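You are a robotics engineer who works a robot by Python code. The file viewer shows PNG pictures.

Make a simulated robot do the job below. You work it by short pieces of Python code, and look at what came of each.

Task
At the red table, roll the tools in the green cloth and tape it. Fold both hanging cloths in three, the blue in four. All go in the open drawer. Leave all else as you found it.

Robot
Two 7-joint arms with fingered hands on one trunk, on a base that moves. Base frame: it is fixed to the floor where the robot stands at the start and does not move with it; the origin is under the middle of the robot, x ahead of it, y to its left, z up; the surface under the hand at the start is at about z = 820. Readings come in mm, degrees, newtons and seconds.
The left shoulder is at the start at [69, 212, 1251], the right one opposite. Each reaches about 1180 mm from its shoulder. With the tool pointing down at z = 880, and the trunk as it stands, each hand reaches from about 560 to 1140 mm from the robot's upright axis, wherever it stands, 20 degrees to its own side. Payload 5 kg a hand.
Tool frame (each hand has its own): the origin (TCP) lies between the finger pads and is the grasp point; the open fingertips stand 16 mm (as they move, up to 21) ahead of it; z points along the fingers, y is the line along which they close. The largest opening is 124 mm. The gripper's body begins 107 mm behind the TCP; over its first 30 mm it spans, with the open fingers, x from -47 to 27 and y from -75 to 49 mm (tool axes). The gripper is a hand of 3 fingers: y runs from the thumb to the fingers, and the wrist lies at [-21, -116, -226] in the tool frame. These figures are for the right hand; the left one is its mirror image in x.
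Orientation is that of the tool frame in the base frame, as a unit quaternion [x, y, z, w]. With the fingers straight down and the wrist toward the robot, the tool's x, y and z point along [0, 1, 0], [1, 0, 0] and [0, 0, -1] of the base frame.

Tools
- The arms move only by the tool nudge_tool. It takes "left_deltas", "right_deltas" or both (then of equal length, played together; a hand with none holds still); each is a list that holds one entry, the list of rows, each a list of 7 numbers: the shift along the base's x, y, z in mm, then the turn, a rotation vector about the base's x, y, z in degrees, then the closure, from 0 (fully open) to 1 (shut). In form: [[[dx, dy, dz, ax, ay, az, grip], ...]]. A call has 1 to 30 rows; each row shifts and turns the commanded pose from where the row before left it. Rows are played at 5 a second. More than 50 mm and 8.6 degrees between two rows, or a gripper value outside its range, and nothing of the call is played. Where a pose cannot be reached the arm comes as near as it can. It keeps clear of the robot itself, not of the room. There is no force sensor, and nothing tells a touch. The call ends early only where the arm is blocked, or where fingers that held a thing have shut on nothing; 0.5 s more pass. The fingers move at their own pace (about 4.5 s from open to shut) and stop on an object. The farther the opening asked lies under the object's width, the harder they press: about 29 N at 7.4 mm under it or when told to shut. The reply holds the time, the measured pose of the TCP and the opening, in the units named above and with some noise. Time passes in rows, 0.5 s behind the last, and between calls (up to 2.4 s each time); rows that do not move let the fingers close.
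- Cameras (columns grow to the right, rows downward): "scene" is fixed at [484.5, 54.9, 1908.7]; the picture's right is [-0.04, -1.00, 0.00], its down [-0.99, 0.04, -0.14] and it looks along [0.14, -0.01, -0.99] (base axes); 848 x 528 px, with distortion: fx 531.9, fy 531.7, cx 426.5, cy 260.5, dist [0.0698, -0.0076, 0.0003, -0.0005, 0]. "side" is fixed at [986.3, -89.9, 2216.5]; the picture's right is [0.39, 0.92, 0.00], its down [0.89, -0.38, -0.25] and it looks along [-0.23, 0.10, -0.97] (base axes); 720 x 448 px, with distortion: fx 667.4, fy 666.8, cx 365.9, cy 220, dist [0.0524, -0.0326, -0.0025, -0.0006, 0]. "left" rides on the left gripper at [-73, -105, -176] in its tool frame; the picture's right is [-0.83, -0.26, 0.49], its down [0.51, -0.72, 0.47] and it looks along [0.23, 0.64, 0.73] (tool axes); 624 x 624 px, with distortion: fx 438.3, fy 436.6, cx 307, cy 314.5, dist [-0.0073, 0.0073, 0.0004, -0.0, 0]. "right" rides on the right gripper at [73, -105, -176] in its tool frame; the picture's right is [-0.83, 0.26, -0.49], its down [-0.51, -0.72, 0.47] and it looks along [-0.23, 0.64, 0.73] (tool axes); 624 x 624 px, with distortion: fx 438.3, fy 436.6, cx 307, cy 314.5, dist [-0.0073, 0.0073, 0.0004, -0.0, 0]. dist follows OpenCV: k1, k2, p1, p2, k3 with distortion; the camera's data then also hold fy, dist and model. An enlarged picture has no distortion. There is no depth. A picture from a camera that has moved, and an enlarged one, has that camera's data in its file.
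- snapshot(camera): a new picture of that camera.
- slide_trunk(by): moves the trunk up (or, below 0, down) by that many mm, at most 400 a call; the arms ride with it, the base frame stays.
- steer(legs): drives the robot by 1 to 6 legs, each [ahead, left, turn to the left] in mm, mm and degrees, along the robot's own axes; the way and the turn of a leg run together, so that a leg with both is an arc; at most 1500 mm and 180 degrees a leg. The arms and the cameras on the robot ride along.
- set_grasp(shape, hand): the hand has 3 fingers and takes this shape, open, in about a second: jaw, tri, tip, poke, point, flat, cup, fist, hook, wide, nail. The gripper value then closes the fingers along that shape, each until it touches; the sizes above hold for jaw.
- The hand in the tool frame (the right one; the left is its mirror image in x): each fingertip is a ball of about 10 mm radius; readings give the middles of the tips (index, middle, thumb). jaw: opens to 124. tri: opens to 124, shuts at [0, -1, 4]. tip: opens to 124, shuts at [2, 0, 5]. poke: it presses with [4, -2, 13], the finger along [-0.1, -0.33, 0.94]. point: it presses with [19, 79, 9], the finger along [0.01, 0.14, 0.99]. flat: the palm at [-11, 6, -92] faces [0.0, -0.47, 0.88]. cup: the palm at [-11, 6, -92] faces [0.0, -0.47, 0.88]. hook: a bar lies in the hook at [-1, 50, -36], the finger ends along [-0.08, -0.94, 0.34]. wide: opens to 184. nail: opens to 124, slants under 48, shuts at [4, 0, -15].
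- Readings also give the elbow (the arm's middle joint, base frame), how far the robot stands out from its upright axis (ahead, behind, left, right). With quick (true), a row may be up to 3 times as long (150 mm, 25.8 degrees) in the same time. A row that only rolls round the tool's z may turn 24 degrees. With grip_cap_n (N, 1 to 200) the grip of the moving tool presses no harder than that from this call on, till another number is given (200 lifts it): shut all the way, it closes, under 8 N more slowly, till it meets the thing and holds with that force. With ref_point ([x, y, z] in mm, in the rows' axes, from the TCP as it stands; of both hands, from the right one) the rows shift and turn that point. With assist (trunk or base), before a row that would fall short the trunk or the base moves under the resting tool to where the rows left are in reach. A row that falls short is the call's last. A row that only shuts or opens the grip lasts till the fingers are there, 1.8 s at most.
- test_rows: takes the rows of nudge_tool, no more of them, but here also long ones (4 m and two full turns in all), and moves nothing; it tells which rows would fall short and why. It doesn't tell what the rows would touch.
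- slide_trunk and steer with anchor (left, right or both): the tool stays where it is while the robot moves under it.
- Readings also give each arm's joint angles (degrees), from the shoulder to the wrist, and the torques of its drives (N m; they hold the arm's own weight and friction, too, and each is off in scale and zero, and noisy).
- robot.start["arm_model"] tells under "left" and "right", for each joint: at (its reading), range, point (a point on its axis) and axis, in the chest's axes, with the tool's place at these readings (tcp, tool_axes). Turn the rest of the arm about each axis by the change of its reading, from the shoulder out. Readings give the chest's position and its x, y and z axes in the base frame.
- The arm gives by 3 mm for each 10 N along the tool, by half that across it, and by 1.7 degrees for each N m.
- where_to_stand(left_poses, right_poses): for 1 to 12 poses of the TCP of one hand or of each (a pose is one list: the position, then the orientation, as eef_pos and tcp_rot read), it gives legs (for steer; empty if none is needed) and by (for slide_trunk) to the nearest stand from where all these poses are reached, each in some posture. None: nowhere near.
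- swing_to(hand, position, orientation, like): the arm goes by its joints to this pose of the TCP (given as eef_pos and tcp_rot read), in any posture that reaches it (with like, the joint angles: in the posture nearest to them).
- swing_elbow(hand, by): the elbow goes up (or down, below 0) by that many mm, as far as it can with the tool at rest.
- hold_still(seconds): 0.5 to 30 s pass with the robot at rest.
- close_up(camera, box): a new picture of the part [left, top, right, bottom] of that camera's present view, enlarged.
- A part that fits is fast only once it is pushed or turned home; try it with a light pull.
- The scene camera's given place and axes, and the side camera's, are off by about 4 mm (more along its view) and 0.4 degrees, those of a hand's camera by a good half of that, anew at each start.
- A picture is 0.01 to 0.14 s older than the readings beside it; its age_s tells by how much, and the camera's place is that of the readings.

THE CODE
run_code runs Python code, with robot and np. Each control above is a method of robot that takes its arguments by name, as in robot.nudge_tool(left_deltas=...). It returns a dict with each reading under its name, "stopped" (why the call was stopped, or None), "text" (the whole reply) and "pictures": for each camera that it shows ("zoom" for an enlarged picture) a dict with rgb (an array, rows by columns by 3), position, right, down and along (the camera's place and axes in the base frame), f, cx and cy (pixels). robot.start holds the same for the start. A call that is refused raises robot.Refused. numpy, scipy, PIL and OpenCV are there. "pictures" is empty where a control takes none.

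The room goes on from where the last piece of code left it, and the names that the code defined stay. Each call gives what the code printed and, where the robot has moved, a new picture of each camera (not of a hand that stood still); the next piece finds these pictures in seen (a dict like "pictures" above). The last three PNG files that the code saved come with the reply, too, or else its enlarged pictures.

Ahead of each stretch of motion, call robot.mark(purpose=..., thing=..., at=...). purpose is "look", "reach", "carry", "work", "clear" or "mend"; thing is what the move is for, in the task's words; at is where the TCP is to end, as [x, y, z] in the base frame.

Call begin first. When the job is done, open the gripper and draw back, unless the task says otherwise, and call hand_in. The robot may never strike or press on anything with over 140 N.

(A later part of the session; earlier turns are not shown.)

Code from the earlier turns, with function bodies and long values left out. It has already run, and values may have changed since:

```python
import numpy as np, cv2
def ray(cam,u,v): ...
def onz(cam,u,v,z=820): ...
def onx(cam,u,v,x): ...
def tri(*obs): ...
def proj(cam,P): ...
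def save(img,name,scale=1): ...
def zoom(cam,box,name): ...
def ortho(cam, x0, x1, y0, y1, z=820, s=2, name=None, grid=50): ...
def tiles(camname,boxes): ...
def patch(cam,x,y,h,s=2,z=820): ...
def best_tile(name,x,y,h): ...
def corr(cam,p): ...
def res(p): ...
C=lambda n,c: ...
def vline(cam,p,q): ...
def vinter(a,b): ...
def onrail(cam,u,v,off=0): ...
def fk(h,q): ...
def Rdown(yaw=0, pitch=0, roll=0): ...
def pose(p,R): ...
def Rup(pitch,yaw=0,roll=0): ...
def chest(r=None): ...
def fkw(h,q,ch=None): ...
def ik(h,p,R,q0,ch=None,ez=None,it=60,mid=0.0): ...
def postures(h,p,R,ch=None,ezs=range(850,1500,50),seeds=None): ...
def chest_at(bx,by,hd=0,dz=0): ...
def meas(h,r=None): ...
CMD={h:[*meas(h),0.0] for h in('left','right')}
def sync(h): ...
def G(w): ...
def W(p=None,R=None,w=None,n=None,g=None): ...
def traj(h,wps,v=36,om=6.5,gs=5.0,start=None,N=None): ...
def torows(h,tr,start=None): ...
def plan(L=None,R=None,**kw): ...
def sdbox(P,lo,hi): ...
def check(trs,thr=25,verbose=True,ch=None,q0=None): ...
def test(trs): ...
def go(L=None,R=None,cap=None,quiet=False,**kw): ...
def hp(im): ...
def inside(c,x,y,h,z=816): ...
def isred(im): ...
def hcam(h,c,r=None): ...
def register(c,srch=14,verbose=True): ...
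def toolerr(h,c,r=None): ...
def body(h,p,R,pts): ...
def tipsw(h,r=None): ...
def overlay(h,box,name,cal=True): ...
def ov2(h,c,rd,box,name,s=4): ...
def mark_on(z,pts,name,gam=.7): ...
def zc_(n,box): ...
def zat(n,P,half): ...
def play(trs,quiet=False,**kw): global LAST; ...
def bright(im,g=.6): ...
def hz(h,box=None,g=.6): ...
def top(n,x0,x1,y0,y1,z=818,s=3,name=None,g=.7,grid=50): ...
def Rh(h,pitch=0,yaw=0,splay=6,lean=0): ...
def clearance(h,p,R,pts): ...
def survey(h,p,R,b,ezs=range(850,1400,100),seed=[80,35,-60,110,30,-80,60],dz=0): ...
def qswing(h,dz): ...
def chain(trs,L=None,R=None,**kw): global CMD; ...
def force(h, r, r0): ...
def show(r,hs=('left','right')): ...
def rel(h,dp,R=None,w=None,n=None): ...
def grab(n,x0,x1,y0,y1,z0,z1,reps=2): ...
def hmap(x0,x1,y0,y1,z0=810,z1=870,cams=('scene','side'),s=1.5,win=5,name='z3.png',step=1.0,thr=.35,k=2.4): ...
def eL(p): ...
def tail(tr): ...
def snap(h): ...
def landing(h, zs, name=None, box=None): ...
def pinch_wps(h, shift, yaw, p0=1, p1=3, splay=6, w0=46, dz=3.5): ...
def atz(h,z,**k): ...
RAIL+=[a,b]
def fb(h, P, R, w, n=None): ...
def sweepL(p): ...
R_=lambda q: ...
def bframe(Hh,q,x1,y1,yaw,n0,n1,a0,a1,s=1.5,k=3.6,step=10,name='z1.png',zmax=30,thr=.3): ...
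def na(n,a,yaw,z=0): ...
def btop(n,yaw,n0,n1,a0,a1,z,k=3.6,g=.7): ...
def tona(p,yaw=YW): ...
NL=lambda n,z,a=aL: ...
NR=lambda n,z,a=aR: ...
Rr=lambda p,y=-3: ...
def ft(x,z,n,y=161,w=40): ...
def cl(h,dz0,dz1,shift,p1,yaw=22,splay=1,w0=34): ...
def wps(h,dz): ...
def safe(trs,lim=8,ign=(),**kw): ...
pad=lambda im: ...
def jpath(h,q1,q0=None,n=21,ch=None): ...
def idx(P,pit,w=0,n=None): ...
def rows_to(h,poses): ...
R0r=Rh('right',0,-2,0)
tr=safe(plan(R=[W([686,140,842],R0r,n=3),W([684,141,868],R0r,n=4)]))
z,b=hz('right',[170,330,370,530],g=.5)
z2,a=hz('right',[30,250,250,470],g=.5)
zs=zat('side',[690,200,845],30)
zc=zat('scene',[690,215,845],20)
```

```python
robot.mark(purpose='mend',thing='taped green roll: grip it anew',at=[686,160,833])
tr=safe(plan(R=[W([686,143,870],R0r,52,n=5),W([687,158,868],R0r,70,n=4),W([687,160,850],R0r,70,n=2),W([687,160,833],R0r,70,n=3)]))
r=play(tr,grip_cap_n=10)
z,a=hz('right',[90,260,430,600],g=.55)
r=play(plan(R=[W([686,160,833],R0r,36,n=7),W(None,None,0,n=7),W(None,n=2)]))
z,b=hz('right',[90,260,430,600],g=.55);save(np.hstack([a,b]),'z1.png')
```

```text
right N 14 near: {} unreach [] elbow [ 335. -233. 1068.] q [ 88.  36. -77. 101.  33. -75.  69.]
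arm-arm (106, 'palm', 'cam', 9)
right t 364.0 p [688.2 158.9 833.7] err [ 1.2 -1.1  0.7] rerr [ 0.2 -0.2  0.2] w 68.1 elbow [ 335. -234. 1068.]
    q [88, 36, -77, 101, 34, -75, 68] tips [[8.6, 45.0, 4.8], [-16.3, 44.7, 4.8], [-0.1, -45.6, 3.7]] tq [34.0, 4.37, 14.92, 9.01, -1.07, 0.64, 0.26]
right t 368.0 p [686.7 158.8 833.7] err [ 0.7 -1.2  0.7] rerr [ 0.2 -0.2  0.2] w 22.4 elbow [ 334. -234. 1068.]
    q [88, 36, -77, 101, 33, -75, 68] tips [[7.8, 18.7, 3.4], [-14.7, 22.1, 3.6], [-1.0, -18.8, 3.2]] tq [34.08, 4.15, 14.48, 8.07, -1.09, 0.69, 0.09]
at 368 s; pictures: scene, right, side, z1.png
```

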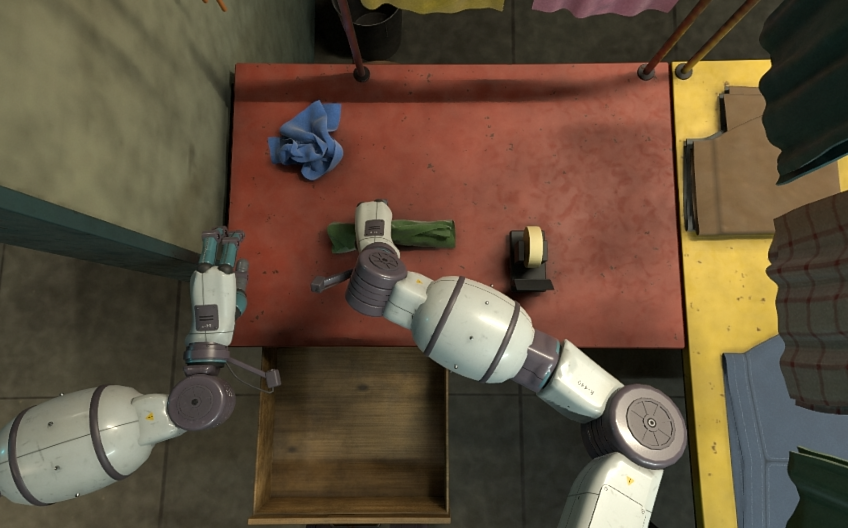

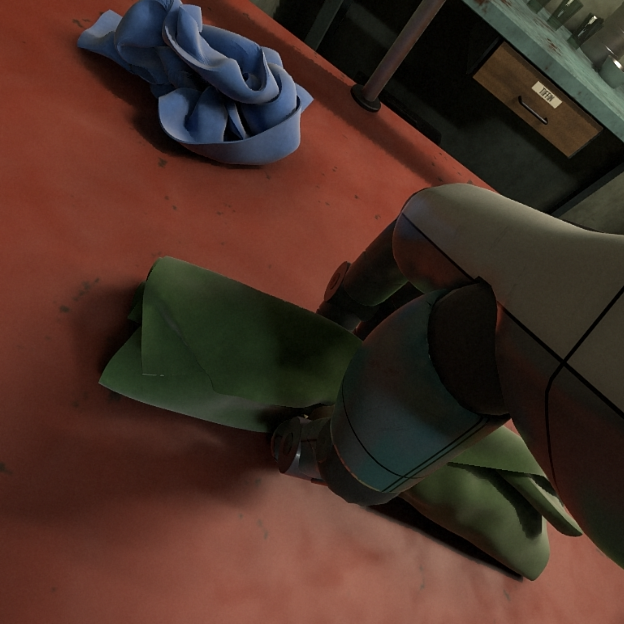

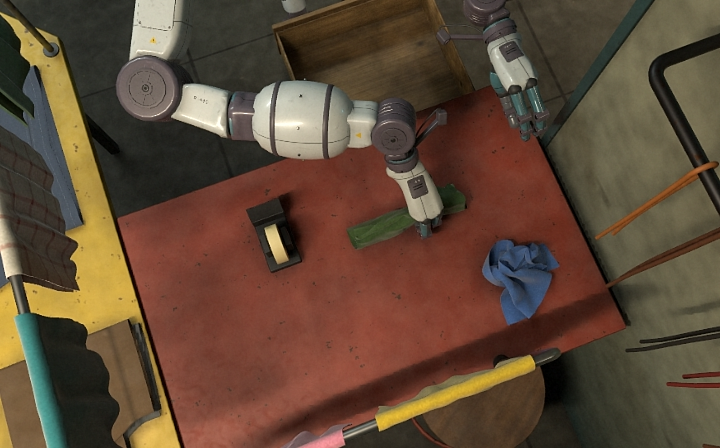

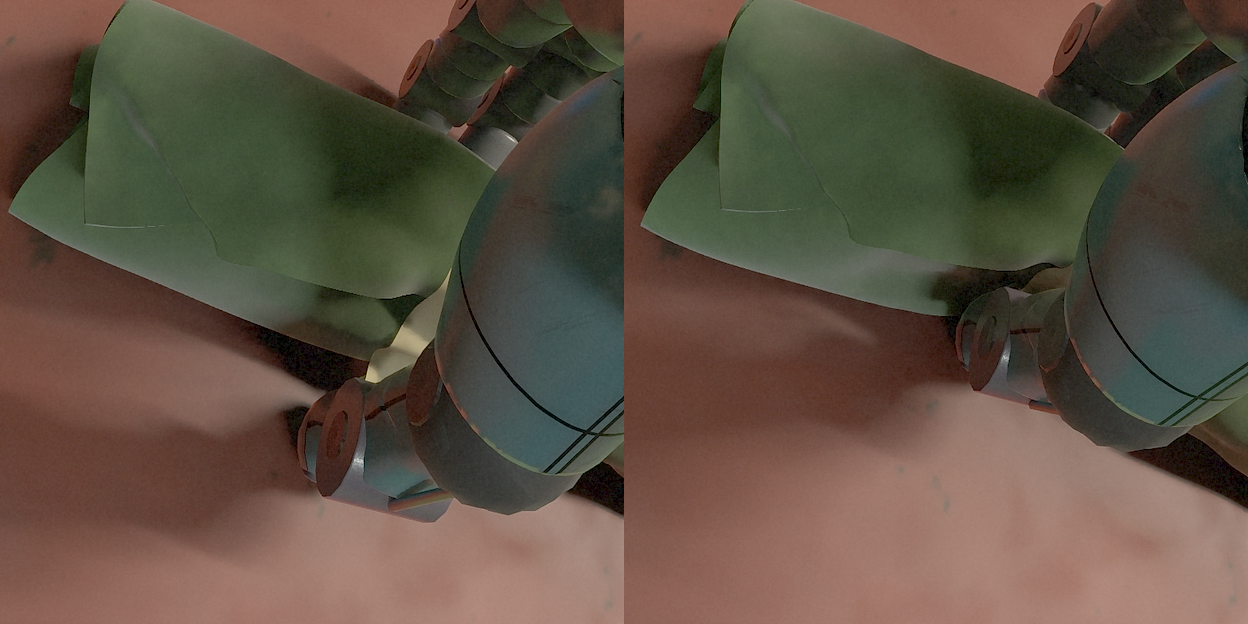

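```python
robot.mark(purpose='carry',thing='taped green roll',at=[390,246,682])
tr=safe(plan(R=[W([686,160,843],R0r,n=3),W([682,162,880],R0r,n=5)]))
r=play(tr)
z,b=hz('right',[20,200,620,624],g=.55);save(b,'z1.png')
zs=zat('side',[690,130,860],55);save(bright(zs['rgb'],.7),'z2.png')
```

```text
right N 8 near: {} unreach [] elbow [ 341. -237. 1087.] q [ 91.  36. -75. 104.  36. -79.  68.]
arm-arm (101, 'palm', 'cam', 7)
right t 370.0 p [682.7 161.  880.6] err [ 0.7 -1.   0.6] rerr [ 0.2 -0.2  0.2] w 22.1 elbow [ 341. -238. 1088.]
    q [91, 36, -75, 104, 36, -79, 68] tips [[7.8, 18.7, 3.4], [-15.1, 21.4, 4.6], [-1.0, -18.8, 3.2]] tq [34.82, 3.97, 15.5, 7.24, -1.17, 0.79, 0.07]
at 370 s; pictures: scene, right, side, z1.png, z2.png
```

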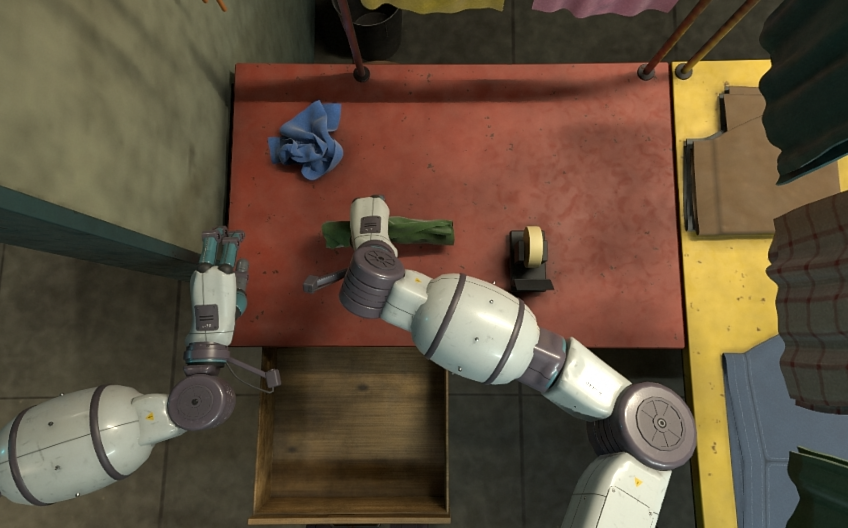

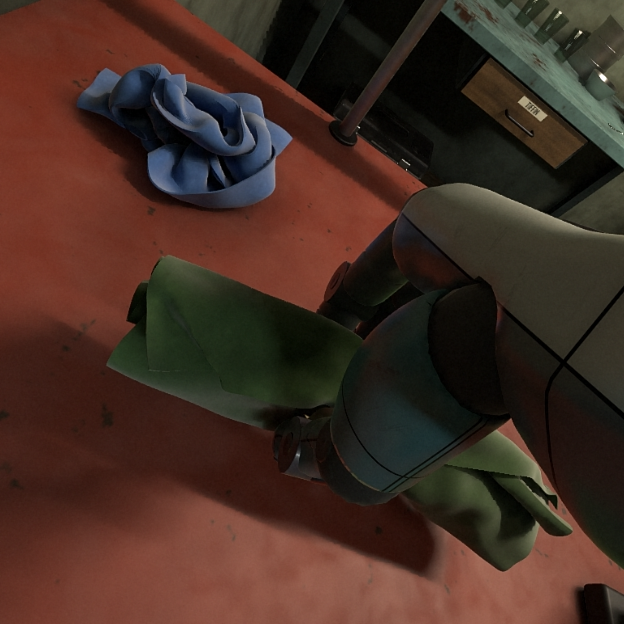

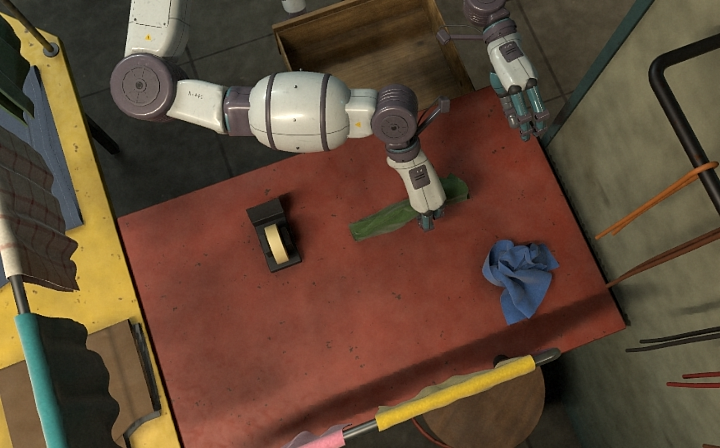

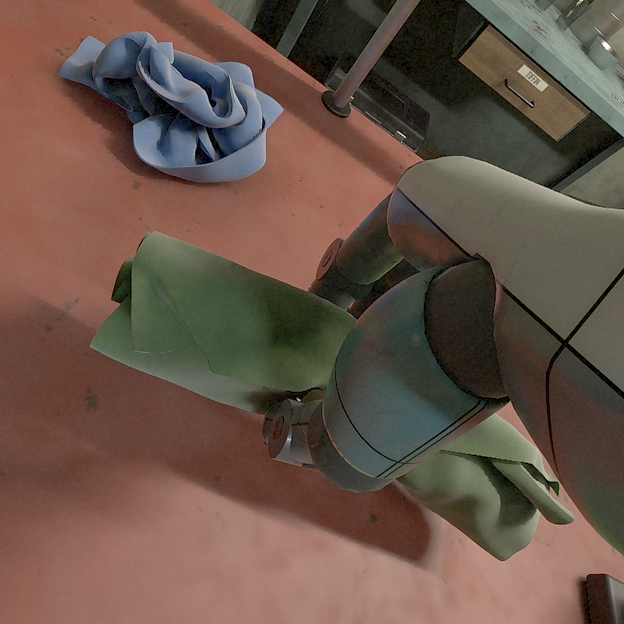

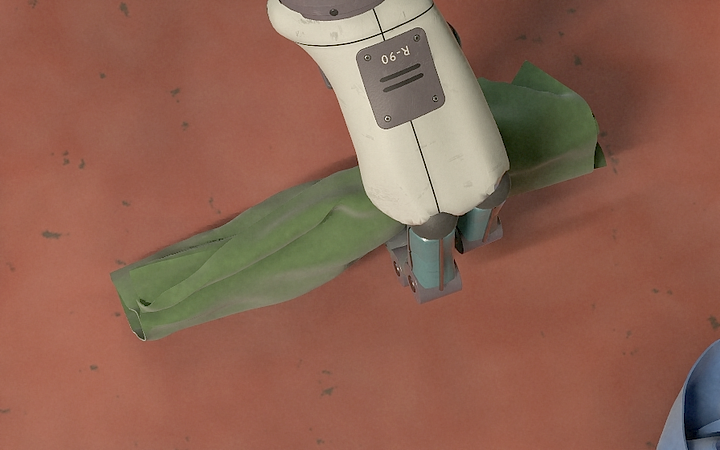

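```python
Hh,q,im=hmap(200,340,90,330,z0=635,z1=690,k=2.4,win=8,thr=.3,name=None)
print(np.percentile(Hh[q>.5],[10,25,50,75,90]),(q>.5).mean())
tr=plan(R=[W([600,185,890],R0r),W([440,218,885],Rh('right',3,-2,0)),W([392,225,840],Rh('right',3,-2,0)),W([390,225,740],R0r),W([390,225,690],R0r,n=4)])
check(tr,thr=40);test(tr)
```

```text
[658. 659. 659. 660. 660.] 0.6784920634920635
right N 17 near: {'table': (15, 'fing', 14)} unreach [] elbow [ 263. -232.  966.] q [ 72.  36. -94. 125.   7. -90.  95.]
arm-arm (18, 'cam', 'cam', 4)
TEST every row is in reach
right fingertips at the last pose, as now bent (base frame): [[410.0, 232.0, 687.0], [412.0, 209.0, 686.0], [372.0, 225.0, 688.0]]
at 370 s; pictures: scene, side, 762_zoom.png, 763_zoom.png, 764_zoom.png
```

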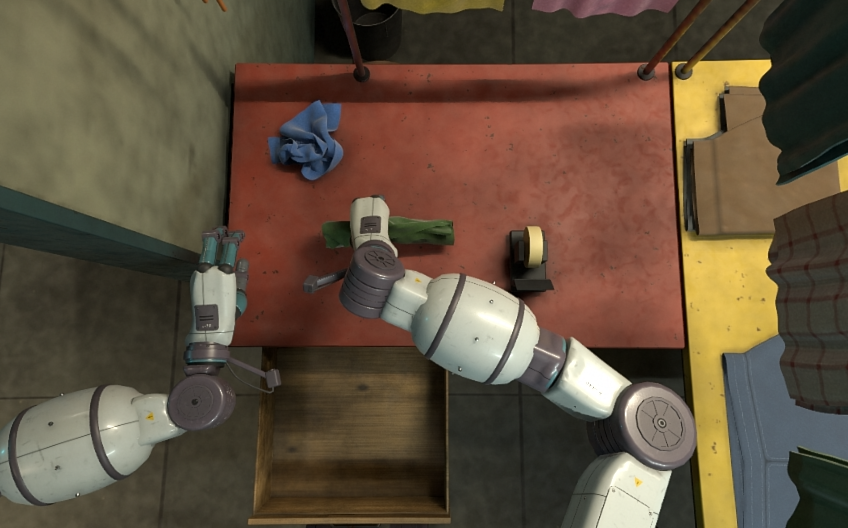

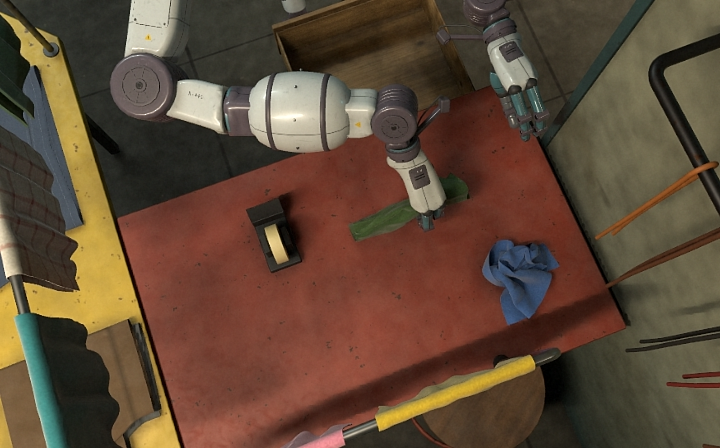

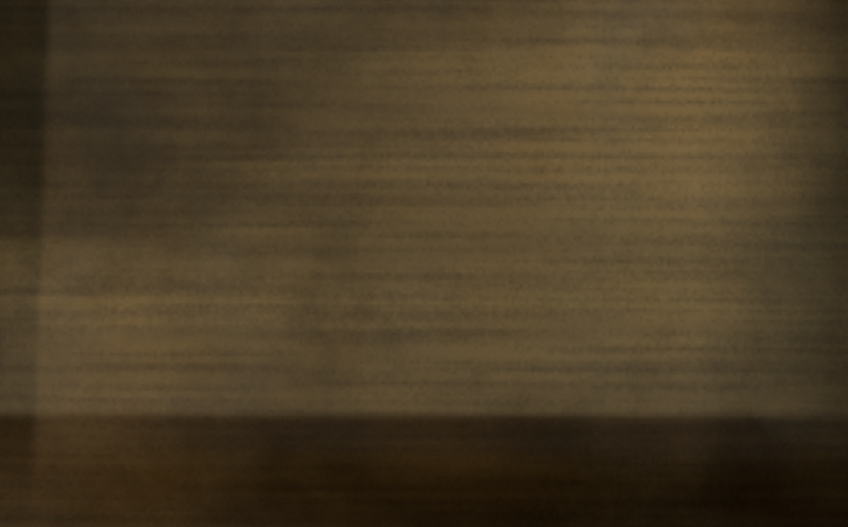

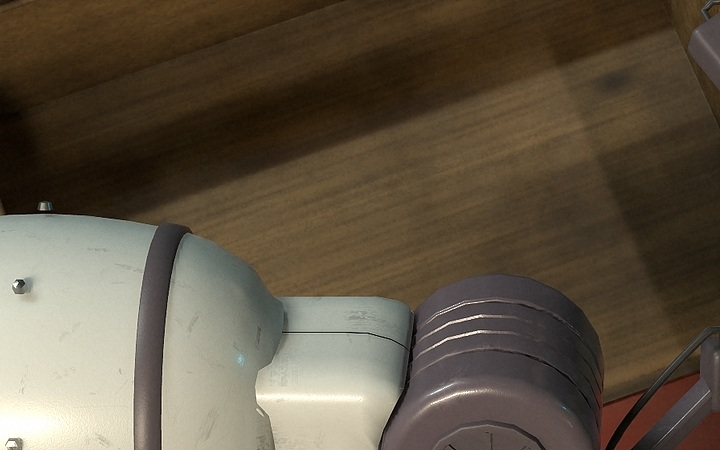

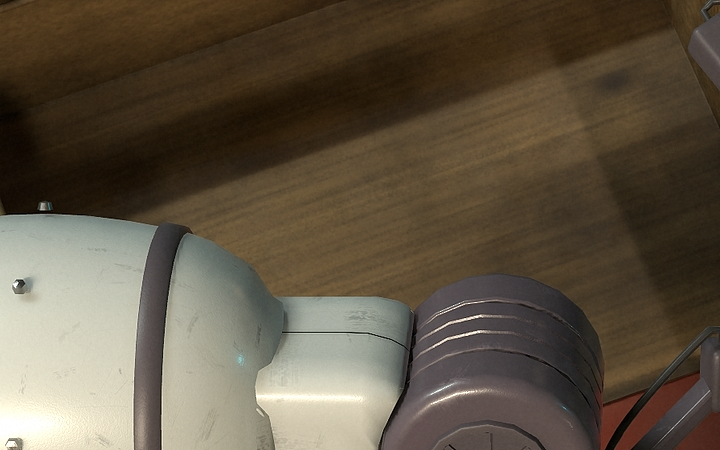

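```python
tr=safe(plan(R=[W([600,168,890],R0r),W([450,188,888],Rh('right',3,-2,0)),W([386,220,845],Rh('right',3,-2,0)),W([383,225,745],R0r),W([383,225,695],R0r,n=3),W([383,225,682],R0r,n=3)]))
r=play(tr)
z,b=hz('right',[20,200,620,624],g=.5);save(b,'z1.png')
```

```text
right N 19 near: {'table': (22, 'fing', 14)} unreach [] elbow [ 257. -232.  960.] q [ 71.  36. -95. 125.   5. -90.  95.]
arm-arm (37, 'cam', 'cam', 4)
right t 374.3 p [383.3 224.4 682.9] err [ 0.3 -0.6  0.9] rerr [0.1 0.1 0.1] w 22.1 elbow [ 258. -233.  962.]
    q [72, 36, -95, 125, 6, -90, 95] tips [[7.8, 18.7, 3.4], [-14.8, 21.8, 4.0], [-1.0, -18.8, 3.2]] tq [22.22, 5.2, 9.0, 14.29, -1.22, -0.02, 0.2]
at 374 s; pictures: scene, right, side, z1.png
```

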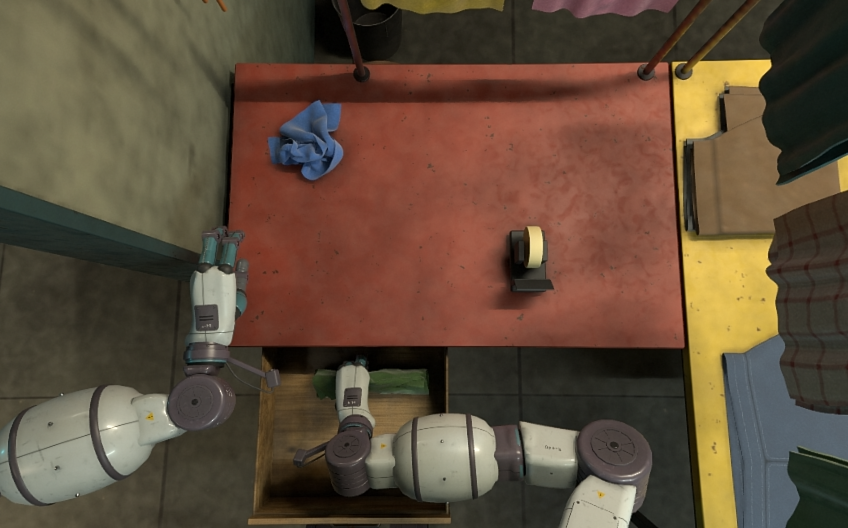

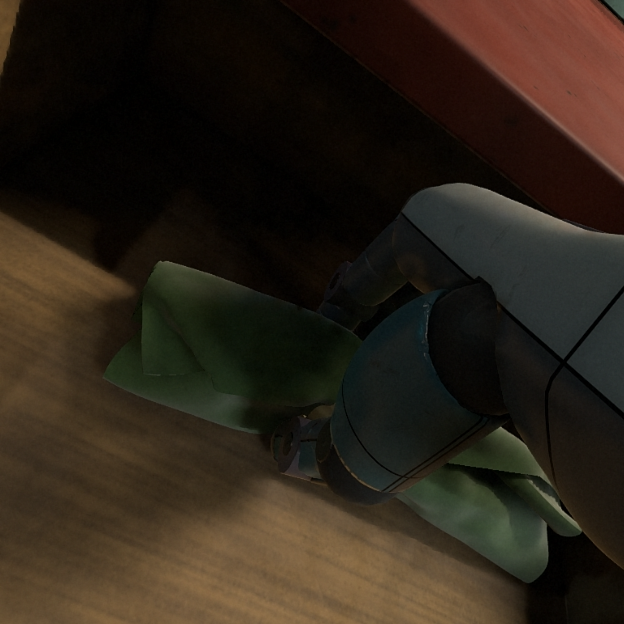

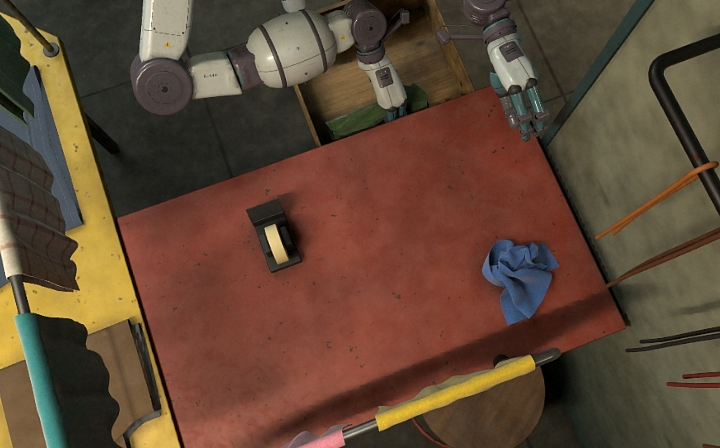

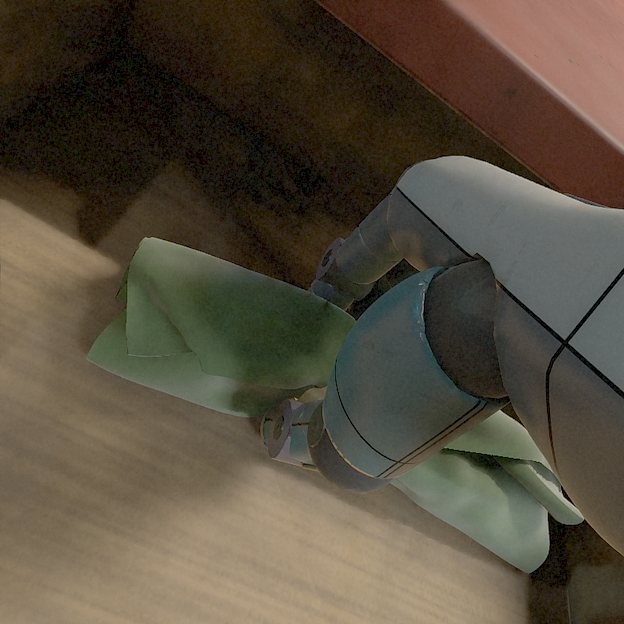

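```python
robot.mark(purpose='clear',thing='taped green roll',at=[400,170,880])
tr=safe(plan(R=[W([383,225,680],R0r,26,n=2),W([381,225,680],R0r,72,n=9),W([378,225,725],Rh('right',4,-2,0),74,n=3),W([366,215,800],Rh('right',14,-2,0),60,n=3),W([385,150,880],Rh('right',30,-2,0),50,n=4)]))
r=play(tr,grip_cap_n=200)
zc=zat('scene',[385,190,690],45);save(bright(zc['rgb'],.5),'z1.png')
zs=zat('side',[385,190,690],50);save(bright(zs['rgb'],.5),'z2.png')
```

```text
right N 21 near: {} unreach [19, 20] elbow [ -28. -200.  824.] q [ 23.  30. -46. 144. -38. -79.  54.]
arm-arm (133, 'cam', 'fing', 18)
Traceback (most recent call last):
  File "code196", line 2, in <module>
    tr=safe(plan(R=[W([383,225,680],R0r,26,n=2),W([381,225,680],R0r,72,n=9),W([378,225,725],Rh('right',4,-2,0),74,n=3),W([366,215,800],Rh('right',14,-2,0),60,n=3),W([385,150,880],Rh('right',30,-2,0),50,n=4)]))
  File "code163", line 8, in safe
    if bad or aa<8 or re.search(r'unreach \[\d',s): raise RuntimeError(f'not safe {bad} {aa}')
                                                    ^^^^^^^^^^^^^^^^^^^^^^^^^^^^^^^^^^^^^^^^^^
RuntimeError: not safe [] 133
at 374 s; pictures: none, as the robot has not moved
```

```python
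zl,a=hz('left',[410,0,624,214],g=.6);save(a,'z1.png')
print(len(RAIL),[ (np.round(z['position']),z['rgb'].shape) for z in RAIL])
save(np.hstack([bright(z['rgb'],.6) for z in RAIL[:2]]),'z2.png')
if len(RAIL)>2: save(np.hstack([bright(z['rgb'],.6) for z in RAIL[2:4]]),'z3.png')
```

```text
3 [(array([414., 147., 891.]), (624, 624, 3)), (array([408.,  58., 887.]), (624, 624, 3)), (array([414., 147., 891.]), (624, 624, 3))]
at 374 s; pictures: z1.png, z2.png, z3.png
```

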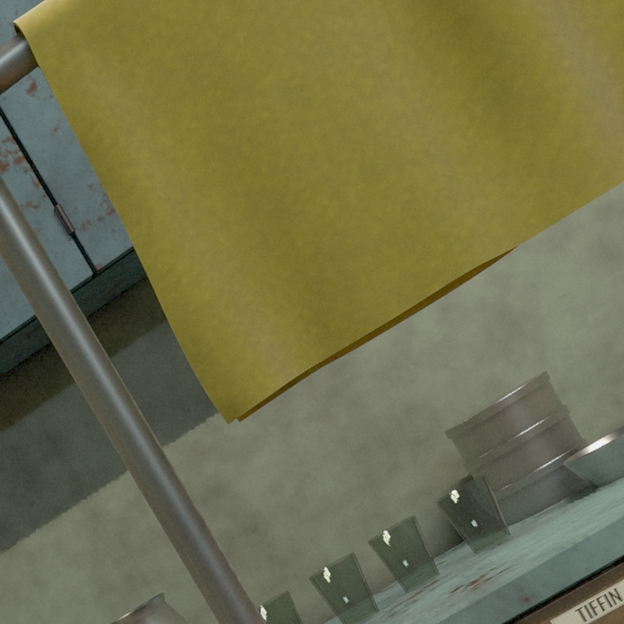

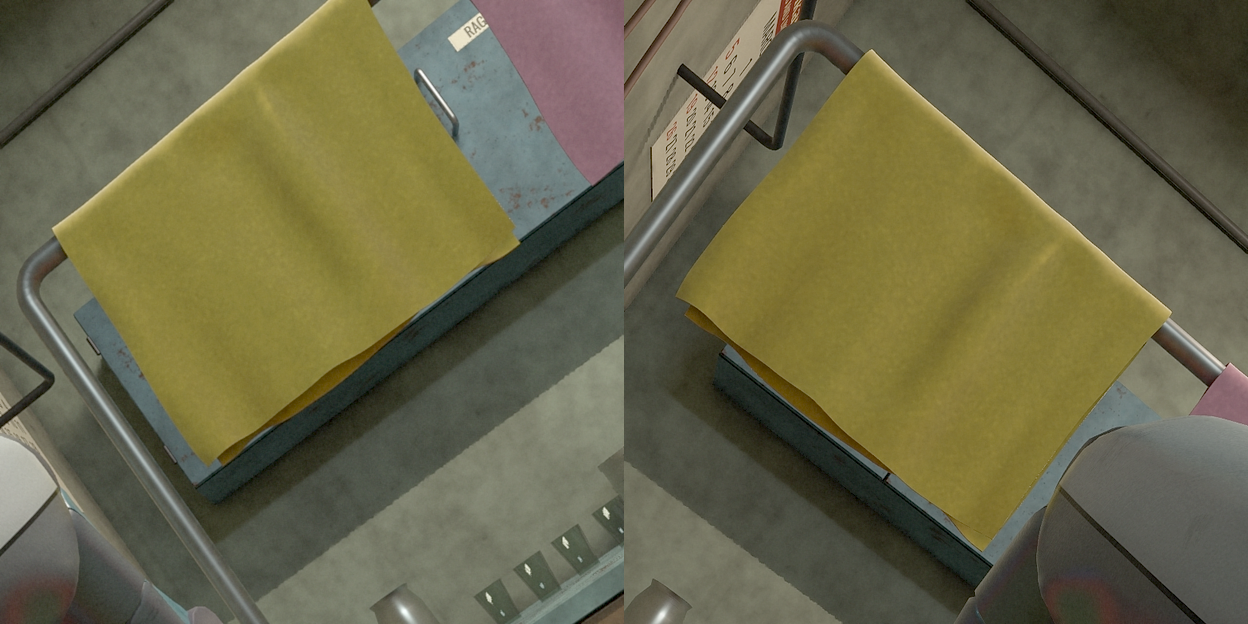

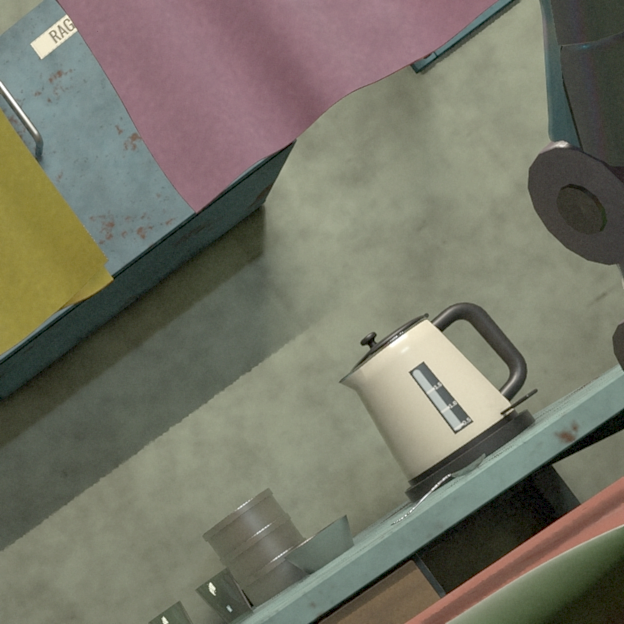

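```python
tr=plan(R=[W([383,225,680],R0r,26,n=2),W([381,225,680],R0r,72,n=9),W([378,225,725],Rh('right',2,-2,0),74,n=3),W([378,218,820],Rh('right',4,-2,0),64,n=3),W([430,160,905],Rh('right',10,-2,0),56,n=3),W([580,40,1010],Rh('right',24,-2,4),50,n=5)])
q=check(tr,thr=40)
old={h:list(v) for h,v in CMD.items()}
for b in[(-30,200),(-50,228.6)]:
    print('base',b)
    d=np.array([b[0]+96,b[1]-228.6,0]);ch=chest_at(*b)
    CMD['right']=[tr['right'][-1][0]+d,tr['right'][-1][1],tr['right'][-1][2]];CMD['left']=[old['left'][0]+d,old['left'][1],old['left'][2]]
    for pit in(20,35):
        RLr=Rh('left',pit,-2,4,5);RRr=Rh('right',pit,-2,4,5)
        t2=plan(L=[W([780,200,1230],Rh('left',38,0,4,3)),W([985,116,1345],RLr),W([1034,115,1300],RLr)],R=[W([780,-50,1230],Rh('right',30,-2,4,3)),W([980,-78,1345],RRr),W([1028,-78,1300],RRr)])
        check(t2,ch=ch,q0=q,thr=40)
CMD=old
```

```text
right N 26 near: {'table': (27, 'fing', 12), 'sidecloth': (-6, 'fore', 25)} unreach [] elbow [ 206. -388. 1158.] q [ 93.  62. -76. 135.  19. -74.  76.]
arm-arm (90, 'cam', 'palm', 18)
base (-30, 200)
left N 20 near: {'wall': (26, 'fore', 14)} unreach [] elbow [ 512.  422. 1343.] q [126.   5. -77.  46.  57. -58.  40.]
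right N 20 near: {'sidecloth': (-41, 'fore', 3)} unreach [] elbow [ 457. -249. 1298.] q [121.  34. -67.  59.  62. -59.  23.]
arm-arm (53, 'cam', 'cam', 18)
left N 20 near: {'wall': (24, 'fore', 15)} unreach [] elbow [ 512.  478. 1318.] q [124.  12. -81.  62.  38. -51.  58.]
right N 20 near: {'sidecloth': (-41, 'fore', 4)} unreach [] elbow [ 431. -294. 1262.] q [116.  40. -67.  72.  48. -47.  35.]
arm-arm (53, 'cam', 'cam', 18)
base (-50, 228.6)
left N 20 near: {'wall': (37, 'fore', 14)} unreach [] elbow [ 489.  389. 1348.] q [127.  -2. -75.  33.  57. -56.  35.]
right N 20 near: {'sidecloth': (-19, 'fore', 4)} unreach [] elbow [ 443. -209. 1305.] q [122.  32. -67.  51.  65. -57.  17.]
arm-arm (53, 'cam', 'cam', 18)
left N 20 near: {'wall': (35, 'fore', 15)} unreach [] elbow [ 496.  462. 1319.] q [124.   7. -80.  53.  38. -49.  55.]
right N 20 near: {'sidecloth': (-19, 'fore', 5)} unreach [] elbow [ 415. -260. 1266.] q [116.  39. -67.  66.  52. -44.  29.]
arm-arm (53, 'cam', 'cam', 18)
at 374 s; pictures: none, as the robot has not moved
```

```python
out=[W([383,225,680],R0r,26,n=2),W([381,225,680],R0r,72,n=9),W([378,225,725],Rh('right',2,-2,0),74,n=3),W([378,218,820],Rh('right',3,-2,0),64,n=3),W([450,180,900],Rh('right',6,-2,0),56,n=3),W([620,110,980],Rh('right',12,-2,2),50,n=5)]
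tr=plan(R=out)
q=check(tr,thr=40)
for pit in(45,52):
    RLr=Rh('left',pit,-2,4,5);RRr=Rh('right',pit,-2,4,5)
    t2=chain(tr,L=[W([770,260,1150],Rh('left',45,0,4,3)),W([920,130,1320],RLr),W([992,115,1340],RLr),W([1036,115,1294],RLr)],R=[W([790,30,1140],Rh('right',26,-2,4,3)),W([915,-65,1315],Rh('right',pit-5,-2,4,5)),W([986,-78,1340],RRr),W([1030,-78,1294],RRr)])
    check(t2,thr=40);test(t2)
```

```text
right N 25 near: {'table': (28, 'fing', 12)} unreach [] elbow [ 291. -317. 1130.] q [ 94.  48. -74. 123.  31. -82.  72.]
arm-arm (77, 'cam', 'palm', 18)
left N 45 near: {} unreach [] elbow [ 447.  431. 1308.] q [123.   3. -85.  44.  27. -36.  65.]
right N 45 near: {'table': (28, 'fing', 12)} unreach [] elbow [ 381. -228. 1244.] q [113.  35. -65.  57.  44. -30.  30.]
arm-arm (53, 'cam', 'cam', 42)
TEST every row is in reach
left fingertips at the last pose, as now bent (base frame): [[1059.0, 102.0, 1311.0], [1062.0, 127.0, 1311.0], [1016.0, 117.0, 1270.0]]
right fingertips at the last pose, as now bent (base frame): [[1046.0, -69.0, 1305.0], [1050.0, -92.0, 1307.0], [1019.0, -79.0, 1279.0]]
left N 45 near: {} unreach [] elbow [ 449.  447. 1291.] q [121.   5. -85.  48.  11. -36.  77.]
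right N 45 near: {'table': (28, 'fing', 12)} unreach [] elbow [ 374. -239. 1224.] q [110.  36. -64.  61.  30. -24.  42.]
arm-arm (53, 'cam', 'cam', 42)
TEST every row is in reach
left fingertips at the last pose, as now bent (base frame): [[1056.0, 102.0, 1314.0], [1060.0, 127.0, 1314.0], [1019.0, 117.0, 1267.0]]
right fingertips at the last pose, as now bent (base frame): [[1045.0, -69.0, 1307.0], [1048.0, -92.0, 1309.0], [1021.0, -79.0, 1277.0]]
at 374 s; pictures: scene, side
```

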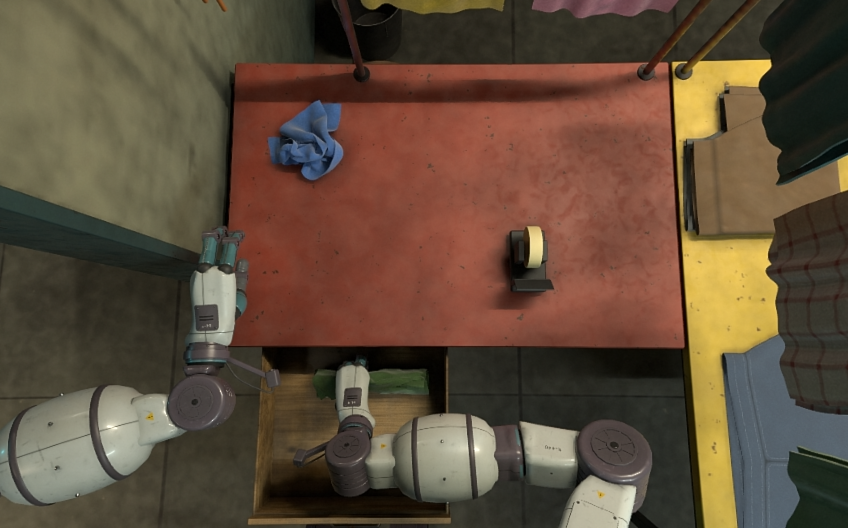

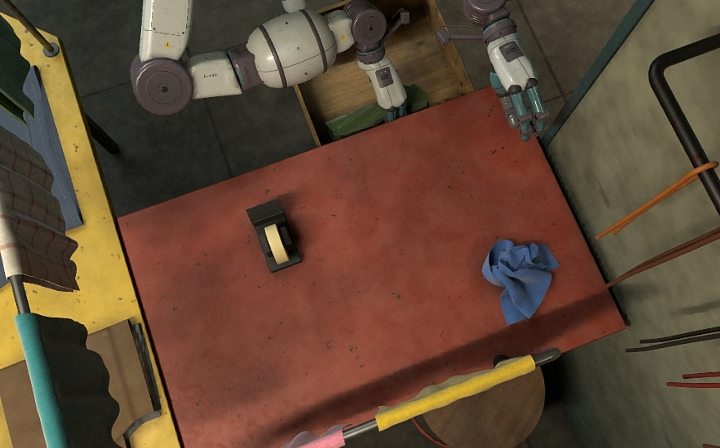

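```python
robot.mark(purpose='clear',thing='taped green roll',at=[620,110,980])
r=play(safe(plan(R=out)),grip_cap_n=200)
zc=zat('scene',[385,190,690],45);save(bright(zc['rgb'],.5),'z1.png')
zc=zat('scene',[385,205,690],14);save(bright(zc['rgb'],.5),'z2.png')
zs=zat('side',[385,190,690],50);save(bright(zs['rgb'],.5),'z3.png')
```

```text
right N 25 near: {} unreach [] elbow [ 291. -317. 1130.] q [ 94.  48. -74. 123.  31. -82.  72.]
arm-arm (77, 'cam', 'palm', 18)
right t 381.5 p [620.7 109.2 979. ] err [ 0.7 -0.8 -1. ] rerr [-0.2 -0.1  0.1] w 50.7 elbow [ 290. -317. 1130.]
    q [94, 48, -74, 123, 30, -81, 72] tips [[8.8, 34.0, 4.0], [-14.7, 35.4, 5.6], [-0.1, -35.9, 2.6]] tq [28.91, 5.55, 14.86, 5.46, -1.69, 0.79, 0.33]
at 382 s; pictures: scene, right, side, z1.png, z2.png, z3.png
```

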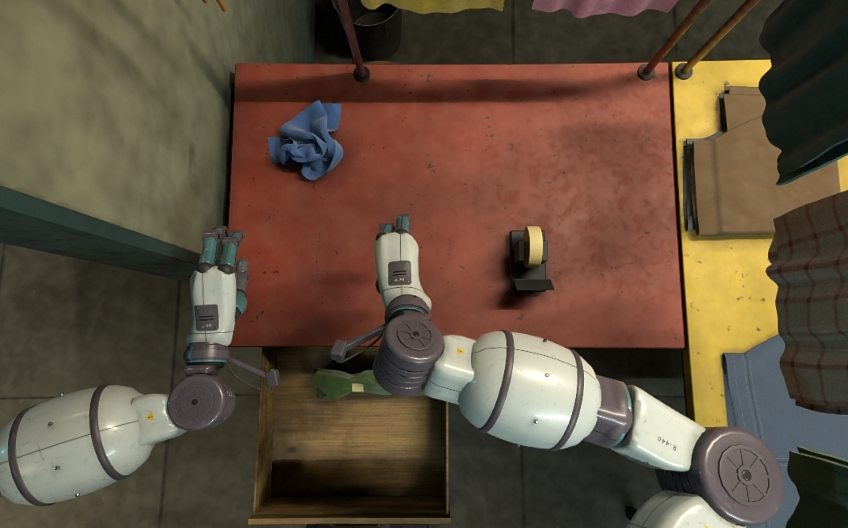

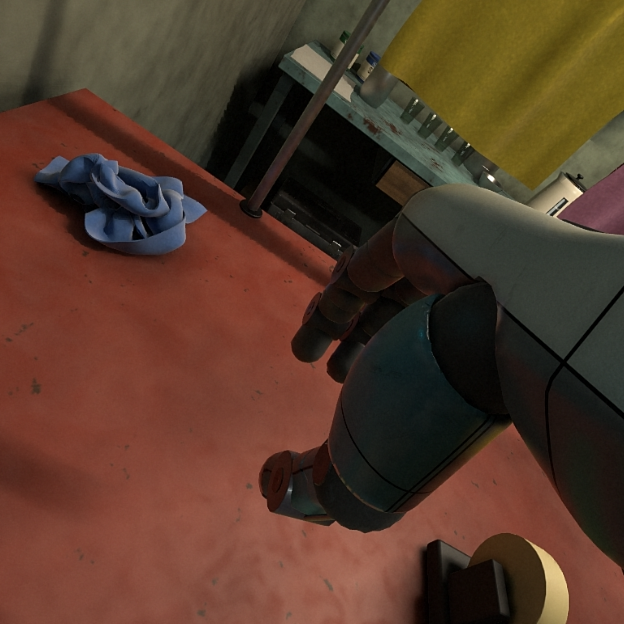

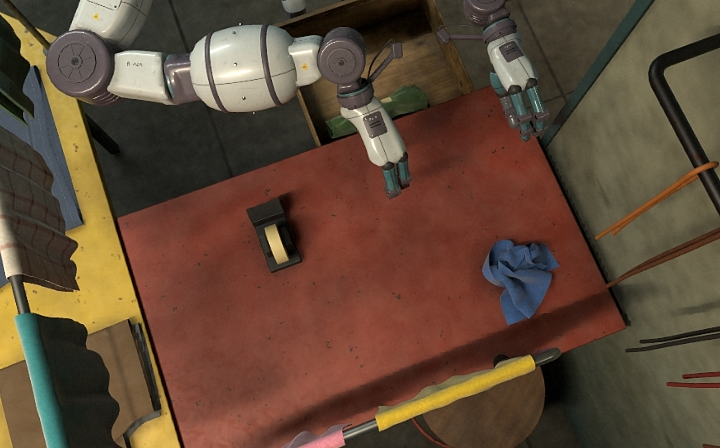

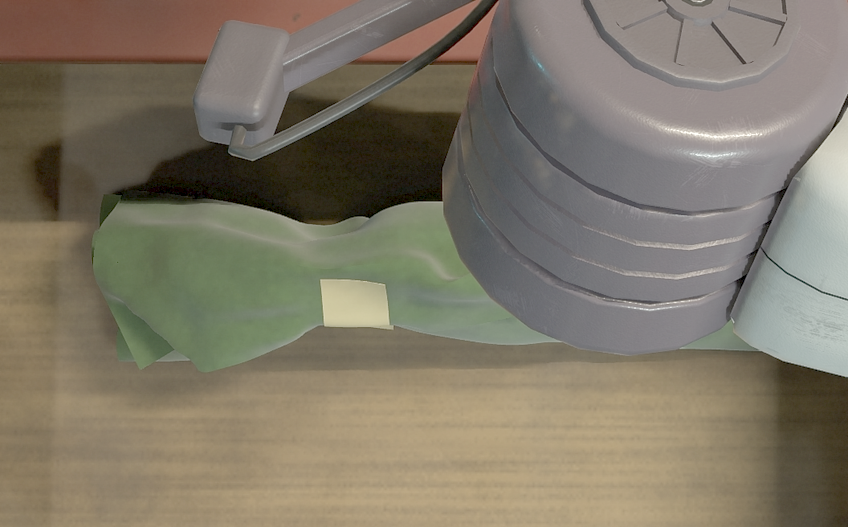

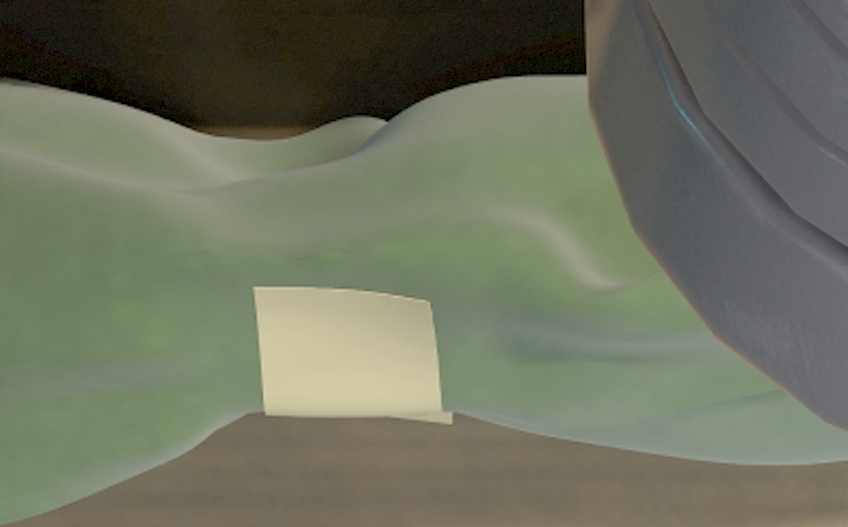

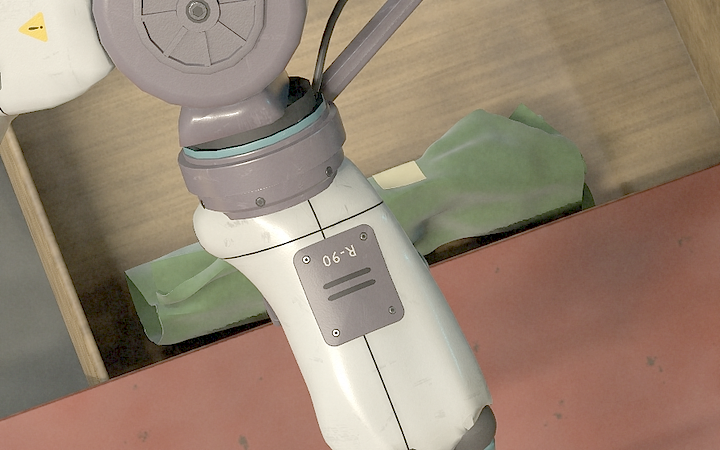

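```python
RLr=Rh('left',45,-2,4,5);RRr=Rh('right',45,-2,4,5)
robot.mark(purpose='reach',thing='yellow hanging cloth',at=[1030,-78,1294])
t2=safe(plan(L=[W([740,280,1110],Rh('left',45,0,4,3),44),W([850,170,1250],RLr,46)],R=[W([750,50,1110],Rh('right',24,-2,4,3),48),W([850,-35,1245],Rh('right',38,-2,4,5),46)]))
r=play(t2)
YL=hcam('left',snap('left'));YR=hcam('right',snap('right'))
save(np.hstack([bright(YL['rgb'],.7),bright(YR['rgb'],.7)]),'z1.png')
```

```text
left N 13 near: {} unreach [] elbow [ 415.  620. 1281.] q [120.  26. -85.  94.  16. -61.  79.]
right N 13 near: {} unreach [] elbow [ 291. -336. 1213.] q [107.  51. -64.  96.  35. -51.  51.]
arm-arm (68, 'cam', 'cam', 12)
left t 384.5 p [ 849.9  169.1 1250.4] err [-0.1 -0.9  0.4] rerr [-0.  -0.   0.3] w 45.8 elbow [ 416.  619. 1281.]
    q [120, 26, -85, 94, 16, -61, 79] tips [[-9.3, 32.5, 4.5], [15.8, 32.9, 4.7], [0.6, -34.1, 3.2]] tq [57.93, 0.94, 15.26, -0.96, -1.08, 0.3, -0.18]
right t 384.5 p [ 850.4  -35.9 1244.8] err [ 0.4 -0.9 -0.2] rerr [-0.1 -0.1  0. ] w 47.6 elbow [ 292. -335. 1212.]
    q [106, 51, -64, 96, 35, -51, 51] tips [[8.8, 32.9, 5.0], [-15.4, 33.3, 4.4], [-0.4, -33.9, 3.5]] tq [34.39, 4.98, 16.19, 2.54, -1.09, 1.55, 0.2]
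at 385 s; pictures: scene, right, left, side, z1.png
```

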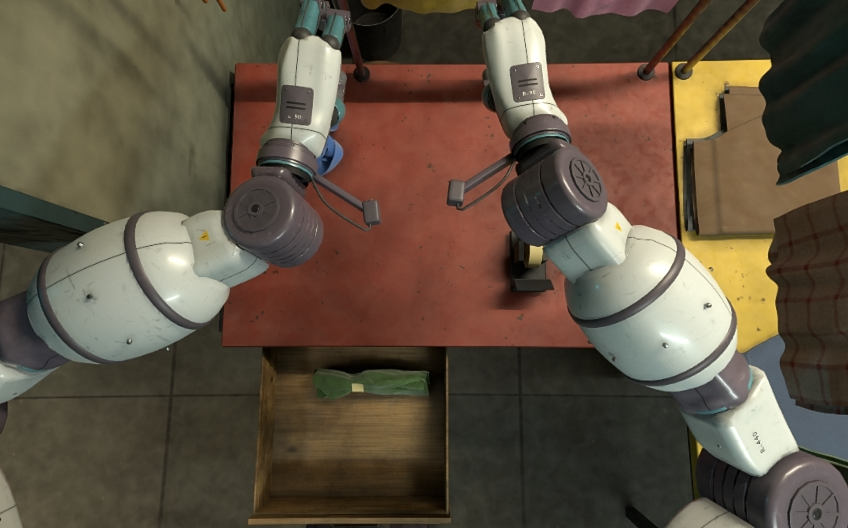

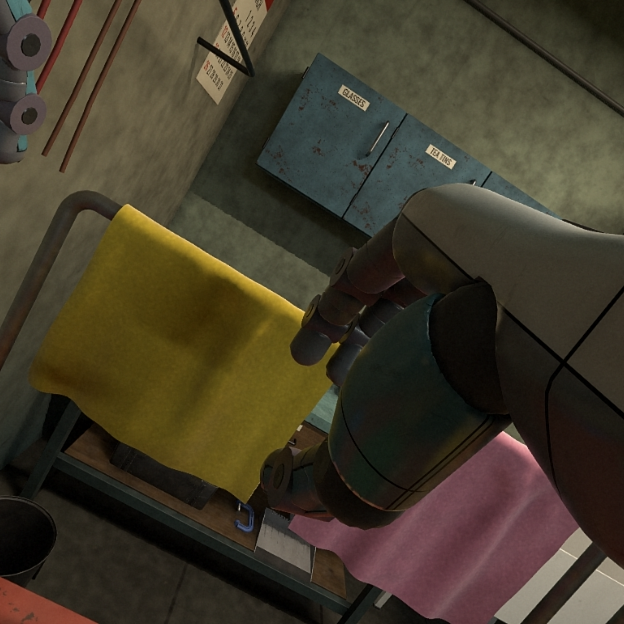

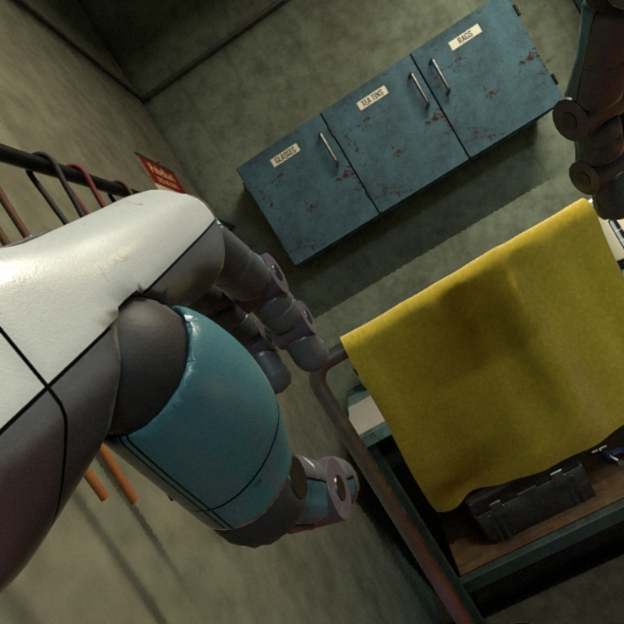

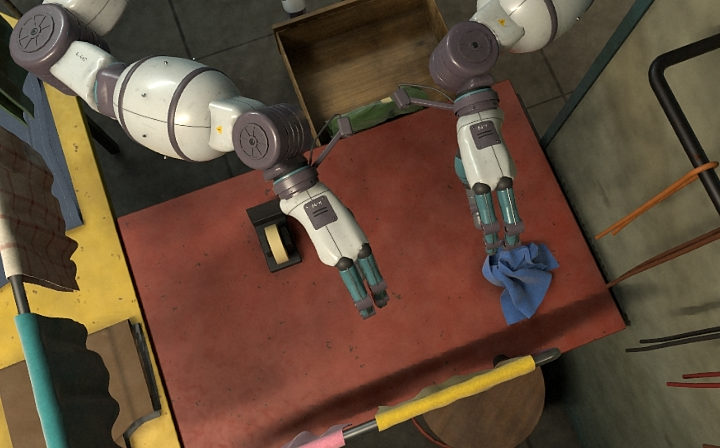

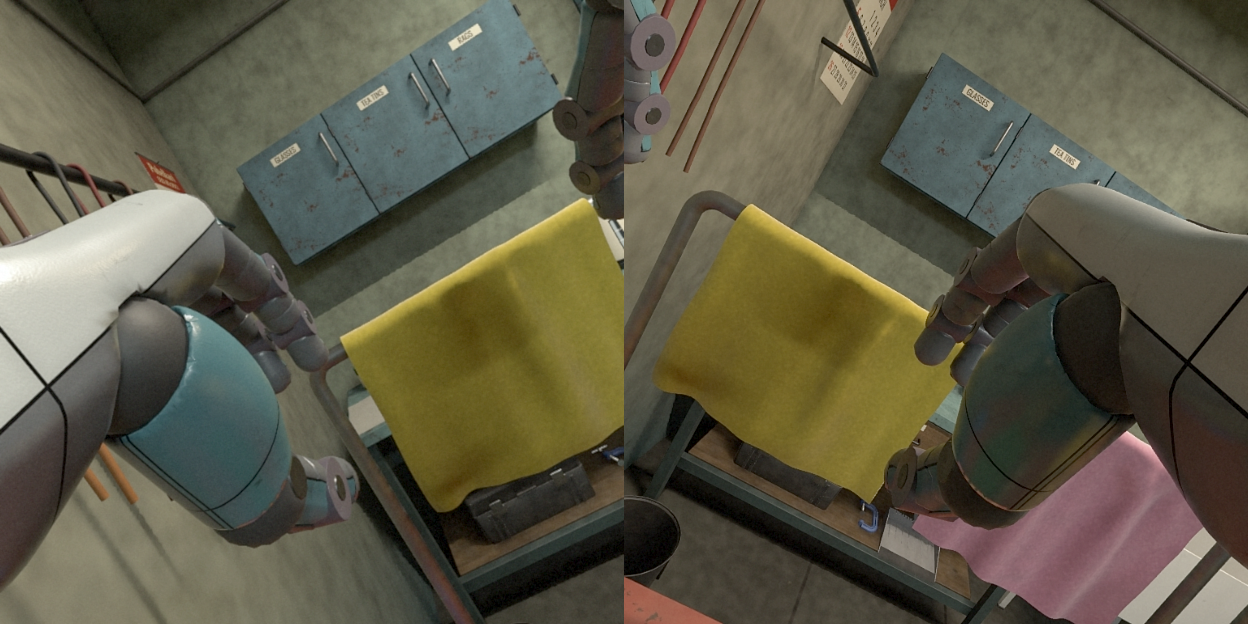

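```python
a1,i1=hz('left',[300,300,400,400],g=.7);a2,i2=hz('right',[70,170,170,270],g=.7);save(np.hstack([i1,i2]),'z1.png')
s1=zc_('side',[500,340,580,390]);s2=zc_('side',[330,400,407,448]);save(np.hstack([s1['rgb'],s2['rgb']]),'z2.png')
zc=zat('scene',[385,190,690],42);save(bright(zc['rgb'],.5),'z3.png')
```

```text
at 385 s; pictures: z1.png, z2.png, z3.png
```

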